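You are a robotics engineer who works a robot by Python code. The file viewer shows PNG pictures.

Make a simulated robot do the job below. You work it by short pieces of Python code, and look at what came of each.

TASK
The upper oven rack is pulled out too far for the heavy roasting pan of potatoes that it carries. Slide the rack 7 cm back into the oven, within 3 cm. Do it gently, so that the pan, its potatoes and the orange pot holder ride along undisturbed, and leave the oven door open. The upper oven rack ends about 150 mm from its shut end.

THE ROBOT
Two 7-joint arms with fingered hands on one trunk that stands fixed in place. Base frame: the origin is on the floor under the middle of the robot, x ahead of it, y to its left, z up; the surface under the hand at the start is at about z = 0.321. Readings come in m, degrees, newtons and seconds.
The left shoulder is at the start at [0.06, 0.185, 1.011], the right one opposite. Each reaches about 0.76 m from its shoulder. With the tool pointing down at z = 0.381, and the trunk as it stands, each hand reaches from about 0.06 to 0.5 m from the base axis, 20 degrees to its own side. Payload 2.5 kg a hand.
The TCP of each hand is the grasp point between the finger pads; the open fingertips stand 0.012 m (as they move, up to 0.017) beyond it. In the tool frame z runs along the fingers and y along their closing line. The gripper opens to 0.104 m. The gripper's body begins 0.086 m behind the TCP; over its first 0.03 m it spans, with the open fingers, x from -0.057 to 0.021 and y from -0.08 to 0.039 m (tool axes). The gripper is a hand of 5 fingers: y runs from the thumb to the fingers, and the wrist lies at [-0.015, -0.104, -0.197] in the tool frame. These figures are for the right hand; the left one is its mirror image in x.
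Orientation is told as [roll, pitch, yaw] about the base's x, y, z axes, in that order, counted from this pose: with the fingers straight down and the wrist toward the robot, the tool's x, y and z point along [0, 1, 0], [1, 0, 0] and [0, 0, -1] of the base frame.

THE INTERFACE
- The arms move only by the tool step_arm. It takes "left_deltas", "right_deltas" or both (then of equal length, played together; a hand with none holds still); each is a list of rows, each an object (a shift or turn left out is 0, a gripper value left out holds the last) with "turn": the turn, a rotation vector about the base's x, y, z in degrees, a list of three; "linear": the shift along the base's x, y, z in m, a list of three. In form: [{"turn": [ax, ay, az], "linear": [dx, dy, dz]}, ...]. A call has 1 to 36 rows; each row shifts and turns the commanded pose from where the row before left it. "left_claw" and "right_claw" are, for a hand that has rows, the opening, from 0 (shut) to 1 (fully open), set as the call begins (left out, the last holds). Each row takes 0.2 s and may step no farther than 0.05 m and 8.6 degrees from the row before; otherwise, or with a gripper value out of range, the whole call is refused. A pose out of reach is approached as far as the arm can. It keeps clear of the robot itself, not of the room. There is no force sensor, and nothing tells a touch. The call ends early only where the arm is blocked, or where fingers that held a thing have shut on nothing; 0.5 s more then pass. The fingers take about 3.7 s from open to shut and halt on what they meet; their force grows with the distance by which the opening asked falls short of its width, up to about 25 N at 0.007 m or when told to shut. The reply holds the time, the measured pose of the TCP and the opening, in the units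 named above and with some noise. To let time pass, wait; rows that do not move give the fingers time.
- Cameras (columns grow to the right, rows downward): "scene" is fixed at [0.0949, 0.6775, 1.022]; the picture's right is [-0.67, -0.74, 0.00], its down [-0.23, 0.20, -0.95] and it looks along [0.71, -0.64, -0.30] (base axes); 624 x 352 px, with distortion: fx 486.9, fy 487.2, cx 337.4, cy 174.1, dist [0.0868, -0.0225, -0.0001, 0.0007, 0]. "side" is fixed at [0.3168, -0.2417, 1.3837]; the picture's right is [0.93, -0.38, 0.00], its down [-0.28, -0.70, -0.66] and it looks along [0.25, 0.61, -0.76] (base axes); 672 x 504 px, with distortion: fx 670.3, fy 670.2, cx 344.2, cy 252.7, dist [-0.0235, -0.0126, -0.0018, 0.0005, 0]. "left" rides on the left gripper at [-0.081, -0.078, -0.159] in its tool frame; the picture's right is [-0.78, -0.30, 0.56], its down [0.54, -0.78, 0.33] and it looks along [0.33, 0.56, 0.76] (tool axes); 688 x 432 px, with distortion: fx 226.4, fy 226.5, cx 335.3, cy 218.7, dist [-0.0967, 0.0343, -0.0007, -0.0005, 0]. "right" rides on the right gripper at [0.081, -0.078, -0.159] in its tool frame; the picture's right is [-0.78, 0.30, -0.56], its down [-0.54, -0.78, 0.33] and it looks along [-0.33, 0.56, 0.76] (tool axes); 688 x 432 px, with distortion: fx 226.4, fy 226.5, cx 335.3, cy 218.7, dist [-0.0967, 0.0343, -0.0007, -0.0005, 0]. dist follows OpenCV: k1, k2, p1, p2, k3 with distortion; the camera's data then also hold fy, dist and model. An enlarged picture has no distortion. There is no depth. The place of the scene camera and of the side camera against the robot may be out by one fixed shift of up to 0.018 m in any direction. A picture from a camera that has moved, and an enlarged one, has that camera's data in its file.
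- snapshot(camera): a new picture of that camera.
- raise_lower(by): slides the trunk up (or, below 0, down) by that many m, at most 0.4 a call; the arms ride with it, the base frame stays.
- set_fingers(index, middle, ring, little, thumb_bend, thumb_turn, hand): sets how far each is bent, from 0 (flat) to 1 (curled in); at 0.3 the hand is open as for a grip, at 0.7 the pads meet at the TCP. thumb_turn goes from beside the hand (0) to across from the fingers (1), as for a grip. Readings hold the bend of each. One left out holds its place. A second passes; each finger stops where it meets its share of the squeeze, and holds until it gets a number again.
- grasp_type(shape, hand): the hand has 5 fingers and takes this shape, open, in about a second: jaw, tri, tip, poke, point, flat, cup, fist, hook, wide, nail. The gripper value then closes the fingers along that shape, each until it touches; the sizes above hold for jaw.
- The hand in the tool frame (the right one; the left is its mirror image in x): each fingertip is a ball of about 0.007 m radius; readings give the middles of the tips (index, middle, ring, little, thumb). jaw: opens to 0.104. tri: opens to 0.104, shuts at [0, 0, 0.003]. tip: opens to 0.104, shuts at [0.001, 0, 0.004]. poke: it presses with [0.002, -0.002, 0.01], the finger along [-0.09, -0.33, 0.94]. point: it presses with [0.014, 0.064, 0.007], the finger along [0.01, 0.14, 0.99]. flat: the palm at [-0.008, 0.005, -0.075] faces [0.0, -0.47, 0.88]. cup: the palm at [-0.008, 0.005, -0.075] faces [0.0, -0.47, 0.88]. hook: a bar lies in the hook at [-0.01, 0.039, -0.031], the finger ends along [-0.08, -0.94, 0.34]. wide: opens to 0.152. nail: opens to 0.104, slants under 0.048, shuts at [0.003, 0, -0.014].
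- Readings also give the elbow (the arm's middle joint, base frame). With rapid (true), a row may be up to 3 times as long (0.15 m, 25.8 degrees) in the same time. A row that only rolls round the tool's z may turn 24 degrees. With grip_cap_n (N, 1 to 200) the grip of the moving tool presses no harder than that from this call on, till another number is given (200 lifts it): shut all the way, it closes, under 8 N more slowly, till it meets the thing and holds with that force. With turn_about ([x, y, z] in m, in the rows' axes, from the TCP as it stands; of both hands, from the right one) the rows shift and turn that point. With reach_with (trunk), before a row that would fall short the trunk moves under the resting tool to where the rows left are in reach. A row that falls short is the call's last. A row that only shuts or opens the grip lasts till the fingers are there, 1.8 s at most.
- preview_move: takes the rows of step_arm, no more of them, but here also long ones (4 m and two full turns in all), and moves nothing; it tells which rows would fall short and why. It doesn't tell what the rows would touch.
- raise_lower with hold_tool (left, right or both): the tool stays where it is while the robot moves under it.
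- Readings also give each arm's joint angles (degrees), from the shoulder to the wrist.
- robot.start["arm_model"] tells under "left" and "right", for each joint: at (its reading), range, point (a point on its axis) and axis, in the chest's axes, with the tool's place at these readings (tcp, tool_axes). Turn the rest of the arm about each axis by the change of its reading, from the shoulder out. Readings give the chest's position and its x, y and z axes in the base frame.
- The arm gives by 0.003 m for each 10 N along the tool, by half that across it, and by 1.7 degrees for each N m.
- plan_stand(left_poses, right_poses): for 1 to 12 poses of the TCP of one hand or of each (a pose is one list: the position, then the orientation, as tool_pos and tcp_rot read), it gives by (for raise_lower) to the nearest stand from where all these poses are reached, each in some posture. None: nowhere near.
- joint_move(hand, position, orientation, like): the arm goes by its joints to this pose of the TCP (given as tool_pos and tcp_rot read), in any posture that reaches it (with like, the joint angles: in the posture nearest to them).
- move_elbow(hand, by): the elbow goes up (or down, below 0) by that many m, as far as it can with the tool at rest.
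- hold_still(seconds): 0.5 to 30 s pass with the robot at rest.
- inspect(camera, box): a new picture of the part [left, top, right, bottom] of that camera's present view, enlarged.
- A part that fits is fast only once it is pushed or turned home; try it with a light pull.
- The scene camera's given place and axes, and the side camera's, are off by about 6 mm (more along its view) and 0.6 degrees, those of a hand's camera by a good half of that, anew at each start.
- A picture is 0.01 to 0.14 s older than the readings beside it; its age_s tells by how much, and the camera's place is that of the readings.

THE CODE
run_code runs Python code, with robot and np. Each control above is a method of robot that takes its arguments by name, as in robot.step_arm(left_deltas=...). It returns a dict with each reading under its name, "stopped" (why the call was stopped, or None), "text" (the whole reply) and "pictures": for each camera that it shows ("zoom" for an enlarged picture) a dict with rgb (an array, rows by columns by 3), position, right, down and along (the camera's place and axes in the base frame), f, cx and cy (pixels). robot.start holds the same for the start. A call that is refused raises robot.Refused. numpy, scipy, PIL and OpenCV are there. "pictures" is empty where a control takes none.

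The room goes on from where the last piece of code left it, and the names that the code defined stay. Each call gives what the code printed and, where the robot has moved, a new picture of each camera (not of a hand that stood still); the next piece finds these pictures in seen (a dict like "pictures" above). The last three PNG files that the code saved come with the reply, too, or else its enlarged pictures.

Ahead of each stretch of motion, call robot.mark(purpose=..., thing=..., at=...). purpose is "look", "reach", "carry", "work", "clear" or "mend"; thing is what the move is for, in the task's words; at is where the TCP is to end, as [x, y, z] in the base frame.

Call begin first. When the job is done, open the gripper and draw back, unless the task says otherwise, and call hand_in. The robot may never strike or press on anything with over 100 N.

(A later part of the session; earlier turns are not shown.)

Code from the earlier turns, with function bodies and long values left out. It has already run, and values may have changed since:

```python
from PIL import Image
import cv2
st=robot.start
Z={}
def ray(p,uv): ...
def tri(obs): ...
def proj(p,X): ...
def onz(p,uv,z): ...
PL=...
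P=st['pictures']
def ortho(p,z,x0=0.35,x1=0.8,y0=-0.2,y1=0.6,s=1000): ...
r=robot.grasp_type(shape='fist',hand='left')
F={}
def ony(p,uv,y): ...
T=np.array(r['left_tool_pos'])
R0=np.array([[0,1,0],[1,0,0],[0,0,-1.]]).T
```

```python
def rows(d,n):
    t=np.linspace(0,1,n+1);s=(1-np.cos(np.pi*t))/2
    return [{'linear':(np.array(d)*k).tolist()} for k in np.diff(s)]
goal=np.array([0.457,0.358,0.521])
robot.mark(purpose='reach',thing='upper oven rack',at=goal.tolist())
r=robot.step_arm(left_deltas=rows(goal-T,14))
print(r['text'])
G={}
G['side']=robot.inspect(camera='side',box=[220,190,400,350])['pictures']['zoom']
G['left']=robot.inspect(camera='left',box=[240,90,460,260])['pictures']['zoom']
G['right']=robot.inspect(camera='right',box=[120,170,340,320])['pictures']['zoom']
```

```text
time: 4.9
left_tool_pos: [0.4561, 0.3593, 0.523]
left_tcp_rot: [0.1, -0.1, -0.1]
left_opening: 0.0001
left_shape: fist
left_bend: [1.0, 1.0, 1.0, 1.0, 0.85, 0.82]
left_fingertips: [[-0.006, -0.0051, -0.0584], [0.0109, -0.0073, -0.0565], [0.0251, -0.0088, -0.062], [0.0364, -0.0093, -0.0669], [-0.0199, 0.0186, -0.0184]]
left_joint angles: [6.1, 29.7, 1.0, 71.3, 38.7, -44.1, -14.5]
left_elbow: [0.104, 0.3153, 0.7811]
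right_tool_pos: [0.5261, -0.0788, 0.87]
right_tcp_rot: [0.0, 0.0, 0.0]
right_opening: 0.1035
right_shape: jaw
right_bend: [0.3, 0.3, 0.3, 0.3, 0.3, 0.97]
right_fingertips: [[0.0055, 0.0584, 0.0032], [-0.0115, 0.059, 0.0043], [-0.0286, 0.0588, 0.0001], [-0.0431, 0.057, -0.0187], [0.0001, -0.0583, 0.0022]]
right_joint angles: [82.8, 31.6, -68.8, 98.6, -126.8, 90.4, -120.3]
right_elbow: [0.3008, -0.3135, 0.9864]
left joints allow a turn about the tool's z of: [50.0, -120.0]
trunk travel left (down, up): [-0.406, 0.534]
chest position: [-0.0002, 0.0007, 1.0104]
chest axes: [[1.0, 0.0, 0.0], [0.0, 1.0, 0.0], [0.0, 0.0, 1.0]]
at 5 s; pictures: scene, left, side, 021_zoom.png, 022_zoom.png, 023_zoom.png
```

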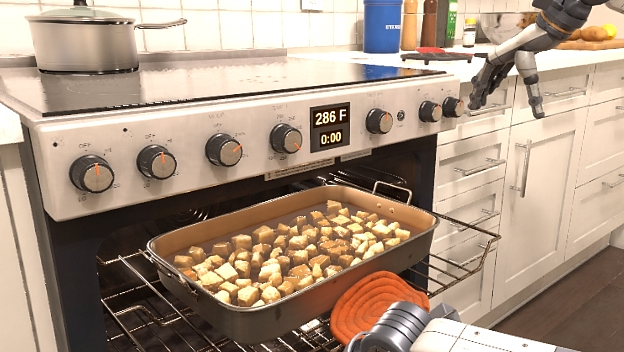

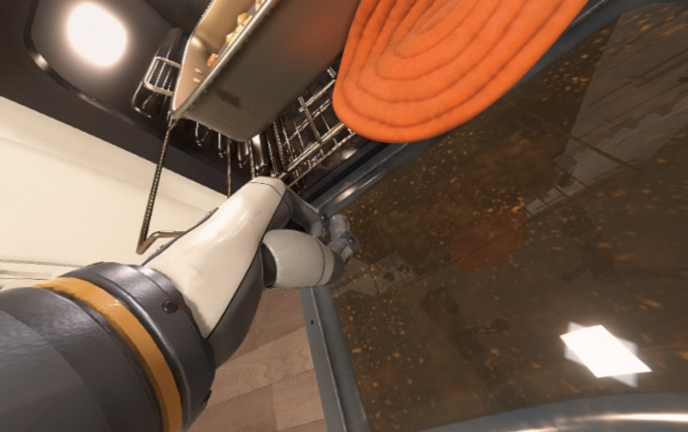

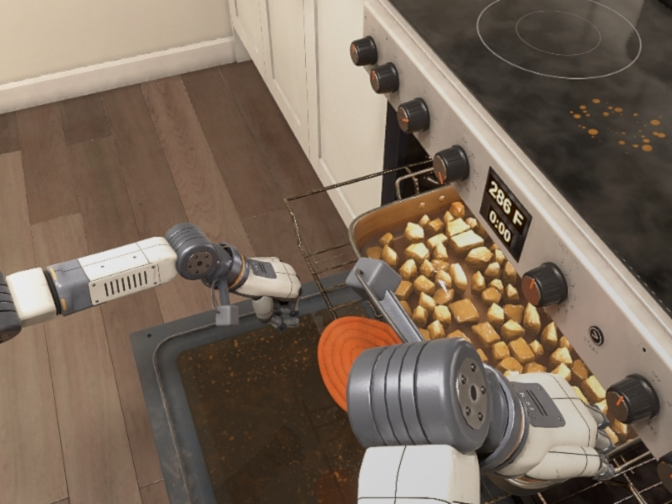

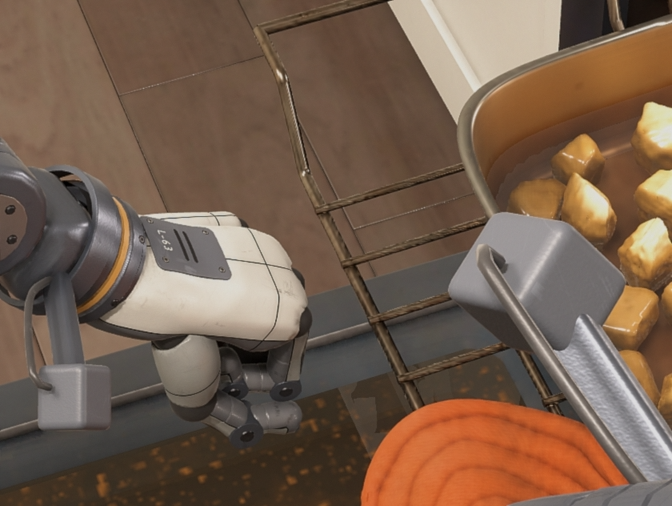

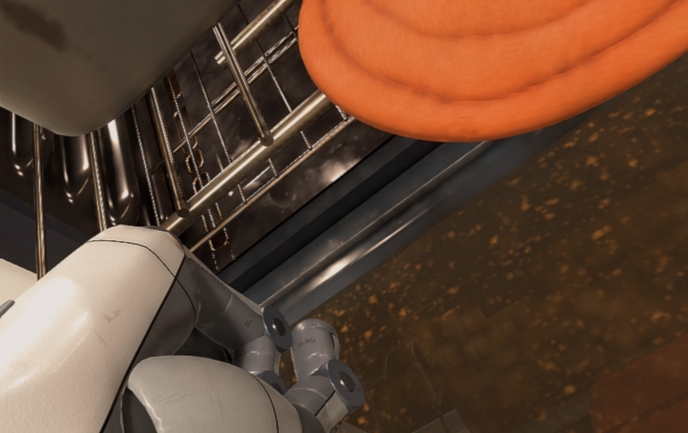

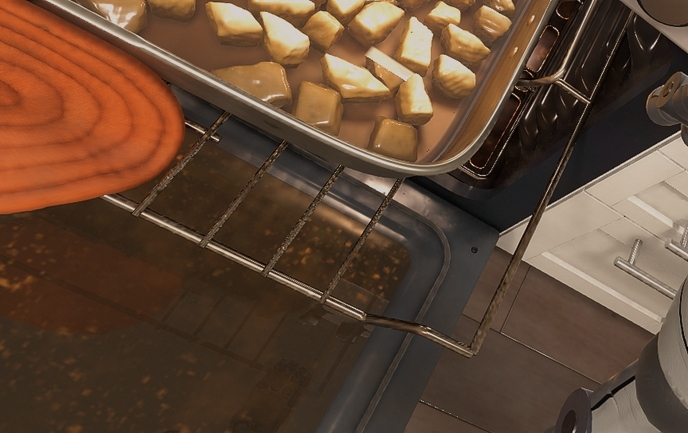

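```python
T=np.array(r['left_tool_pos'])
print('L4',tri([(G['left'],(267,140)),(Z['leftA'],(415,214))]))
print('L3',tri([(G['left'],(183,212)),(Z['leftA'],(358,248))]))
print('L4 s',tri([(G['left'],(267,140)),(G['side'],(400,378))]))
print('L3 s',tri([(G['left'],(183,212)),(G['side'],(371,319))]))
print('PIP',tri([(G['left'],(279,328)),(G['side'],(286,391))]))
print('MCP',tri([(G['left'],(175,285)),(G['side'],(300,320))]))
print('thumb IP',tri([(G['left'],(346,381)),(G['side'],(246,436))]))
print(robot.preview_move(left_deltas=[{'linear':[0.025,0,0],'turn':[0,-10,0]},{'linear':[0.085,0,0]}])['text'])
```

```text
L4 (array([0.5266, 0.3128, 0.5736]), [np.float64(0.2), np.float64(0.2)])
L3 (array([0.5265, 0.3509, 0.5737]), [np.float64(0.3), np.float64(0.3)])
L4 s (array([0.5187, 0.31  , 0.5787]), [np.float64(0.9), np.float64(0.9)])
L3 s (array([0.5179, 0.3461, 0.5799]), [np.float64(0.3), np.float64(0.3)])
PIP (array([0.4699, 0.3352, 0.5619]), [np.float64(1.3), np.float64(1.3)])
MCP (array([0.4842, 0.3505, 0.5883]), [np.float64(0.9), np.float64(0.9)])
thumb IP (array([0.4461, 0.324 , 0.5544]), [np.float64(2.5), np.float64(2.5)])
every row is in reach
left fingertips at the last pose, as now bent (base frame): [[0.552, 0.353, 0.577], [0.55, 0.369, 0.576], [0.548, 0.384, 0.58], [0.546, 0.396, 0.585], [0.582, 0.339, 0.543]]
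at 5 s; pictures: scene, side
```

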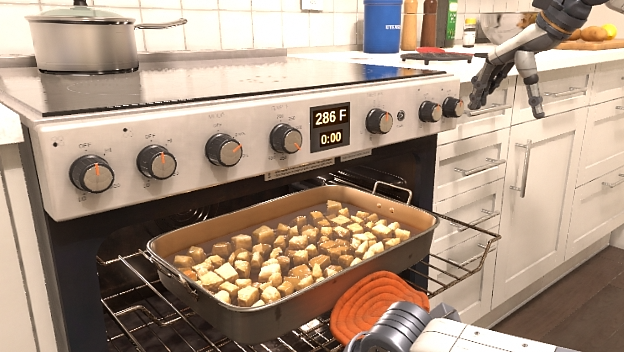

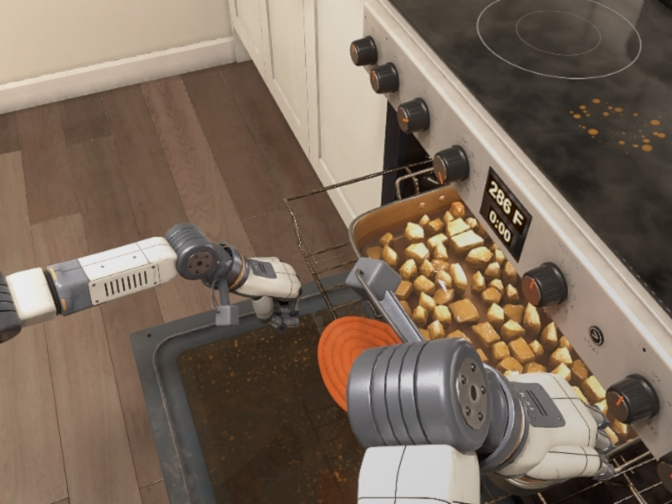

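```python
end=np.array([0.570,0.358,0.515])
robot.mark(purpose='work',thing='upper oven rack',at=end.tolist())
w=np.array([0.12,0.24,0.26,0.22,0.16])
R_=[{'linear':[0.034*k,0,-0.006*k],'turn':[0,-10*k,0]} for k in w]
v=np.array([0.8,0.7,0.7,0.8,0.9]+[1]*12+[0.8,0.55,0.3]);v=v/v.sum()*(end[0]-0.491)
R_+=[{'linear':[float(k),0,0]} for k in v]
r=robot.step_arm(left_deltas=R_)
print(r['text'])
H={}
H['side']=robot.inspect(camera='side',box=[250,150,450,350])['pictures']['zoom']
H['scene']=robot.inspect(camera='scene',box=[330,170,540,352])['pictures']['zoom']
H['right']=robot.inspect(camera='right',box=[120,170,340,320])['pictures']['zoom']
```

```text
time: 10.2
left_tool_pos: [0.5662, 0.3575, 0.5127]
left_tcp_rot: [0.4, -11.3, -0.1]
left_opening: 0.0961
left_shape: fist
left_bend: [1.0, 1.0, 1.0, 1.0, 0.85, 0.84]
left_fingertips: [[-0.006, -0.0051, -0.0584], [0.0091, -0.0068, -0.0569], [0.0251, -0.0088, -0.062], [0.0364, -0.0093, -0.0669], [-0.0199, 0.0186, -0.0184]]
left_joint angles: [33.8, 22.6, -4.1, 27.7, 63.8, -22.9, -52.0]
left_elbow: [0.2155, 0.2881, 0.8133]
right_tool_pos: [0.5257, -0.0789, 0.8703]
right_tcp_rot: [0.0, 0.0, 0.0]
right_opening: 0.1035
right_shape: jaw
right_bend: [0.3, 0.3, 0.3, 0.3, 0.3, 0.97]
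right_fingertips: [[0.0055, 0.0584, 0.0032], [-0.0115, 0.059, 0.0043], [-0.0286, 0.0588, 0.0001], [-0.0431, 0.057, -0.0187], [0.0001, -0.0583, 0.0022]]
right_joint angles: [82.8, 31.6, -68.8, 98.6, -126.8, 90.4, -120.3]
right_elbow: [0.3008, -0.3135, 0.9864]
left joints allow a turn about the tool's z of: [0.0, 0.0]
trunk travel left (down, up): [-0.406, 0.534]
chest position: [-0.0007, 0.0006, 1.0103]
chest axes: [[1.0, 0.0, 0.0007], [0.0, 1.0, 0.0002], [-0.0007, -0.0002, 1.0]]
at 10 s; pictures: scene, left, side, 028_zoom.png, 029_zoom.png, 030_zoom.png
```

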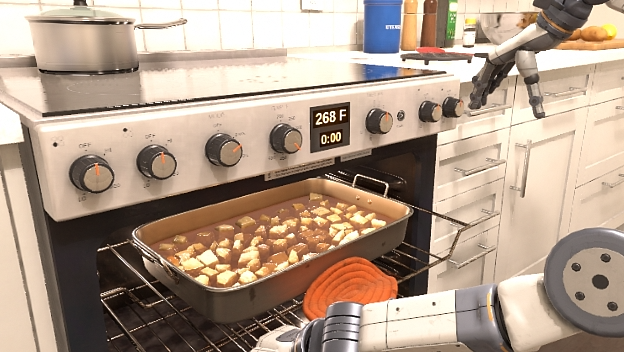

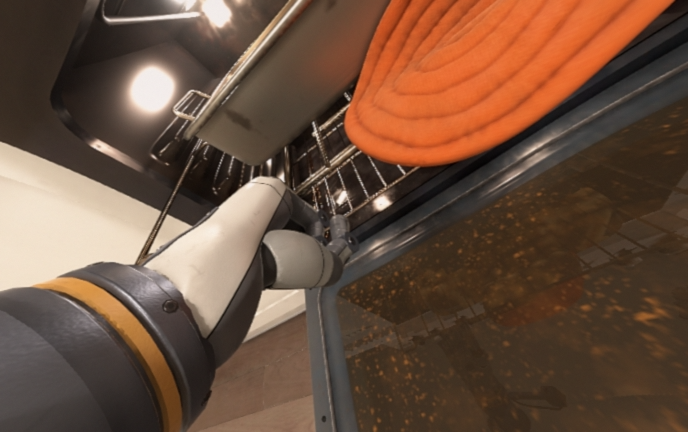

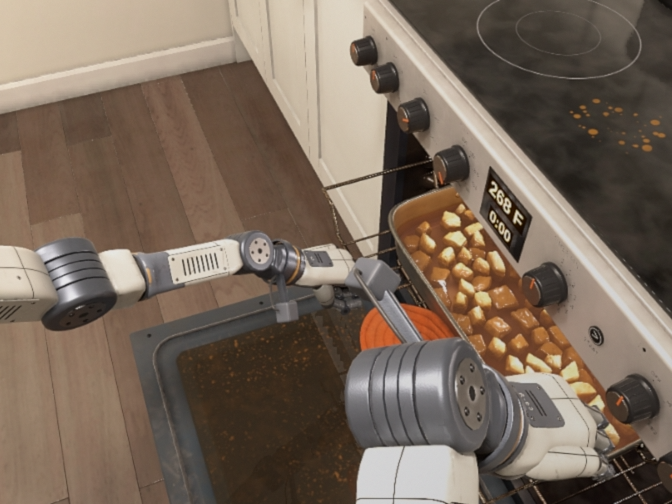

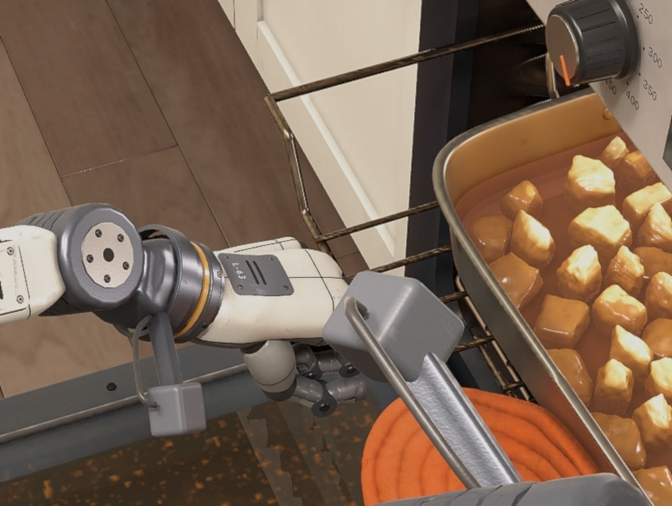

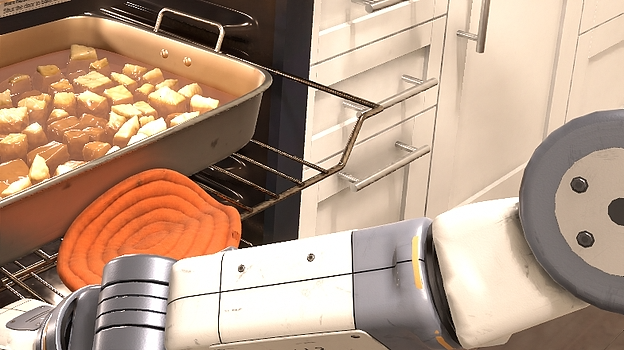

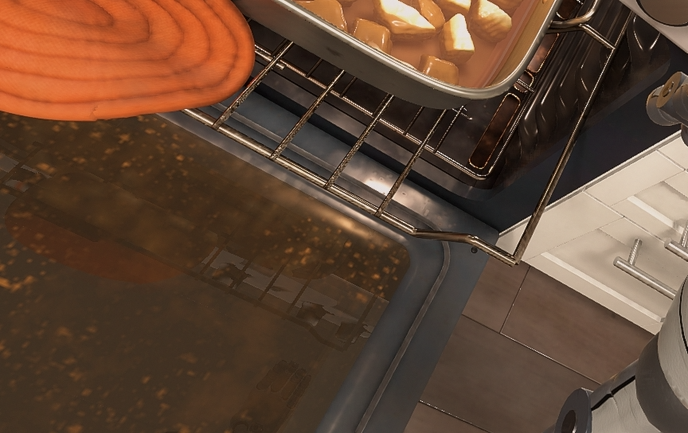

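```python
print('side Lc',onz(H['side'],(267,98),0.62)-onz(Z['side'],(173,125),0.62))
print('side L1',onz(H['side'],(318,240),0.58)-onz(Z['side'],(221,269),0.58))
print('right Rc',onz(H['right'],(515,262),0.62)-onz(Z['right'],(472,353),0.62))
print('right R1',onz(H['right'],(378,214),0.58)-onz(Z['right'],(324,300),0.58))
print('scene Rc',onz(H['scene'],(381,108),0.627)-onz(Z['scene'],(438,128),0.627))
print('pan rivet',onz(H['scene'],(187,61),0.65)-onz(Z['scene'],(230,77),0.65))
print('holder',onz(H['scene'],(236,229),0.6)-onz(Z['scene'],(297,265),0.6))
print(robot.preview_move(left_deltas=[{'linear':[-0.05,0,0]},{'linear':[-0.08,0,0.06]}])['text'])
```

```text
side Lc [ 0.0648  0.0006 -0.    ]
side L1 [ 0.0653 -0.0004  0.    ]
right Rc [ 0.0663 -0.0003  0.    ]
right R1 [0.0651 0.0005 0.    ]
scene Rc [ 0.0654 -0.0002  0.    ]
pan rivet [ 0.0636 -0.0001  0.    ]
holder [ 0.0687 -0.0048  0.    ]
every row is in reach
left fingertips at the last pose, as now bent (base frame): [[0.425, 0.353, 0.631], [0.424, 0.368, 0.63], [0.421, 0.384, 0.634], [0.419, 0.396, 0.639], [0.455, 0.339, 0.597]]
at 10 s; pictures: scene, side
```

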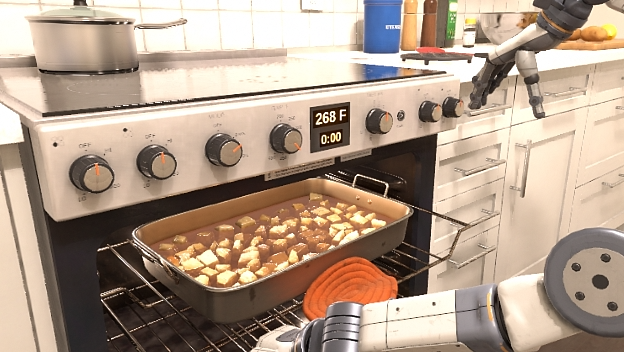

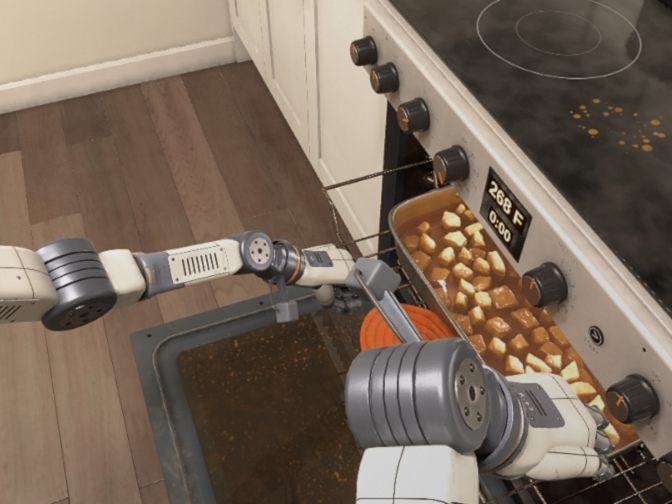

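```python
robot.mark(purpose='clear',thing='upper oven rack',at=[0.42,0.358,0.675])
t=np.linspace(0,1,12);s=(1-np.cos(np.pi*t))/2
p1=np.array([-0.12,0,0]);p2=np.array([-0.15,0,0.16])
path=np.array([2*k*(1-k)*p1+k*k*p2 for k in s])
r=robot.step_arm(left_deltas=[{'linear':d.tolist()} for d in np.diff(path,axis=0)])
print(r['stopped'],r['left_tool_pos'])
if r['stopped'] is None:
    r=robot.grasp_type(shape='jaw',hand='left');print(r['text'])
E={}
E['side']=robot.inspect(camera='side',box=[250,150,450,350])['pictures']['zoom']
E['scene']=robot.inspect(camera='scene',box=[100,150,480,352])['pictures']['zoom']
E['right']=robot.inspect(camera='right',box=[120,170,340,320])['pictures']['zoom']
```

```text
None [0.4198, 0.3573, 0.6748]
time: 13.8
left_tool_pos: [0.4189, 0.3568, 0.6736]
left_tcp_rot: [0.2, -10.0, -0.1]
left_opening: 0.0939
left_shape: jaw
left_bend: [0.34, 0.37, 0.35, 0.43, 0.16, 0.98]
left_fingertips: [[-0.0057, 0.0526, 0.0049], [0.0101, 0.05, 0.004], [0.0285, 0.0518, 0.0029], [0.0428, 0.0447, -0.0142], [-0.0025, -0.0558, 0.0025]]
left_joint angles: [-14.4, 38.0, 18.4, 111.2, 41.9, -56.4, -0.7]
left_elbow: [0.0262, 0.3542, 0.8044]
right_tool_pos: [0.5261, -0.0788, 0.87]
right_tcp_rot: [0.0, 0.0, 0.0]
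right_opening: 0.1035
right_shape: jaw
right_bend: [0.3, 0.3, 0.3, 0.3, 0.3, 0.97]
right_fingertips: [[0.0055, 0.0584, 0.0032], [-0.0115, 0.059, 0.0043], [-0.0286, 0.0588, 0.0001], [-0.0431, 0.057, -0.0187], [0.0001, -0.0583, 0.0022]]
right_joint angles: [82.7, 31.6, -68.8, 98.6, -126.9, 90.4, -120.3]
right_elbow: [0.3008, -0.3135, 0.9864]
trunk travel left (down, up): [-0.406, 0.534]
chest position: [-0.0002, 0.0007, 1.0109]
chest axes: [[1.0, 0.0, 0.0], [0.0, 1.0, 0.0], [0.0, 0.0, 1.0]]
at 14 s; pictures: scene, left, side, 036_zoom.png, 037_zoom.png, 038_zoom.png
```

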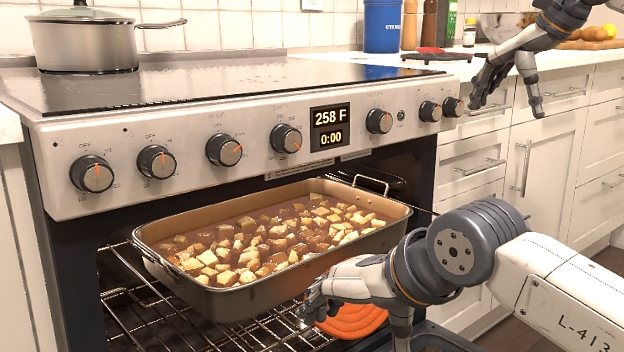

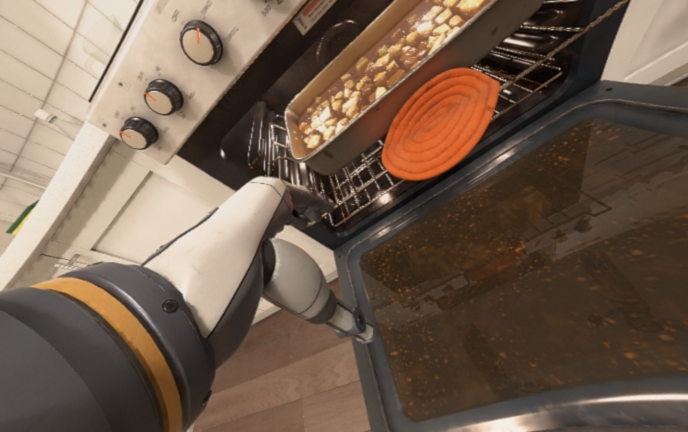

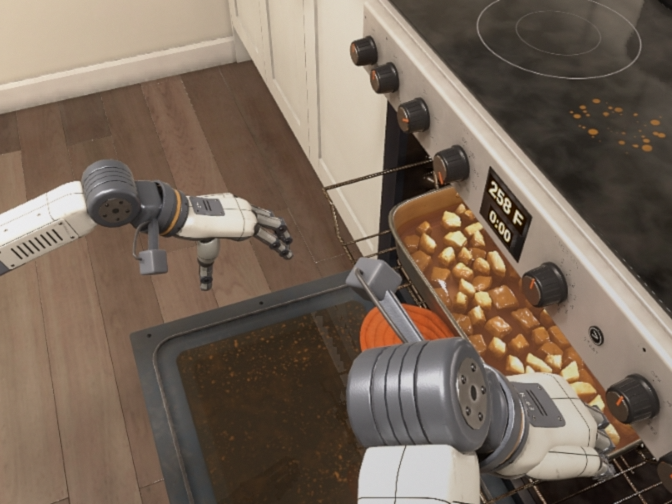

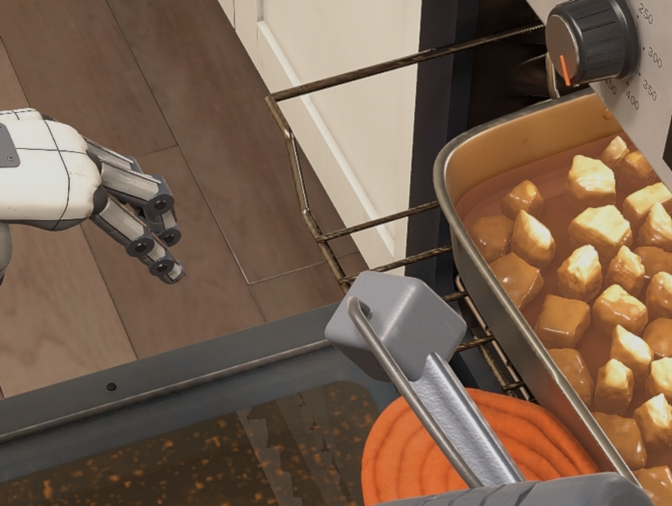

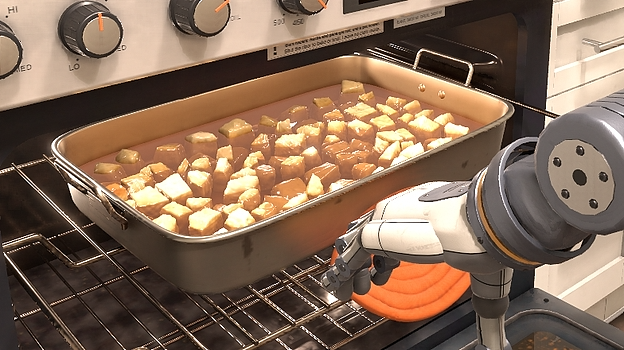

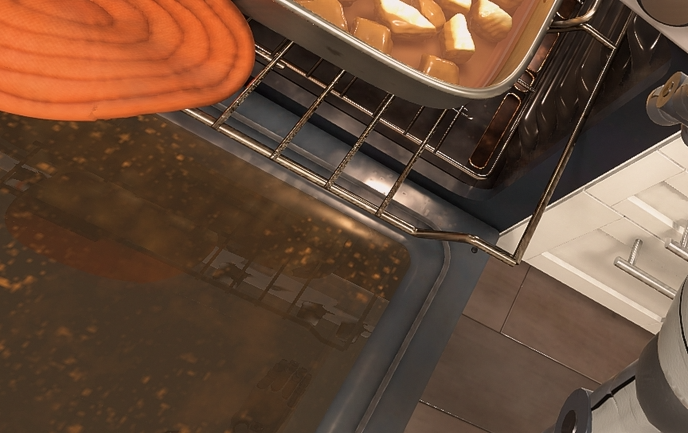

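Request:
hand_in()

```text
Handed in.
```

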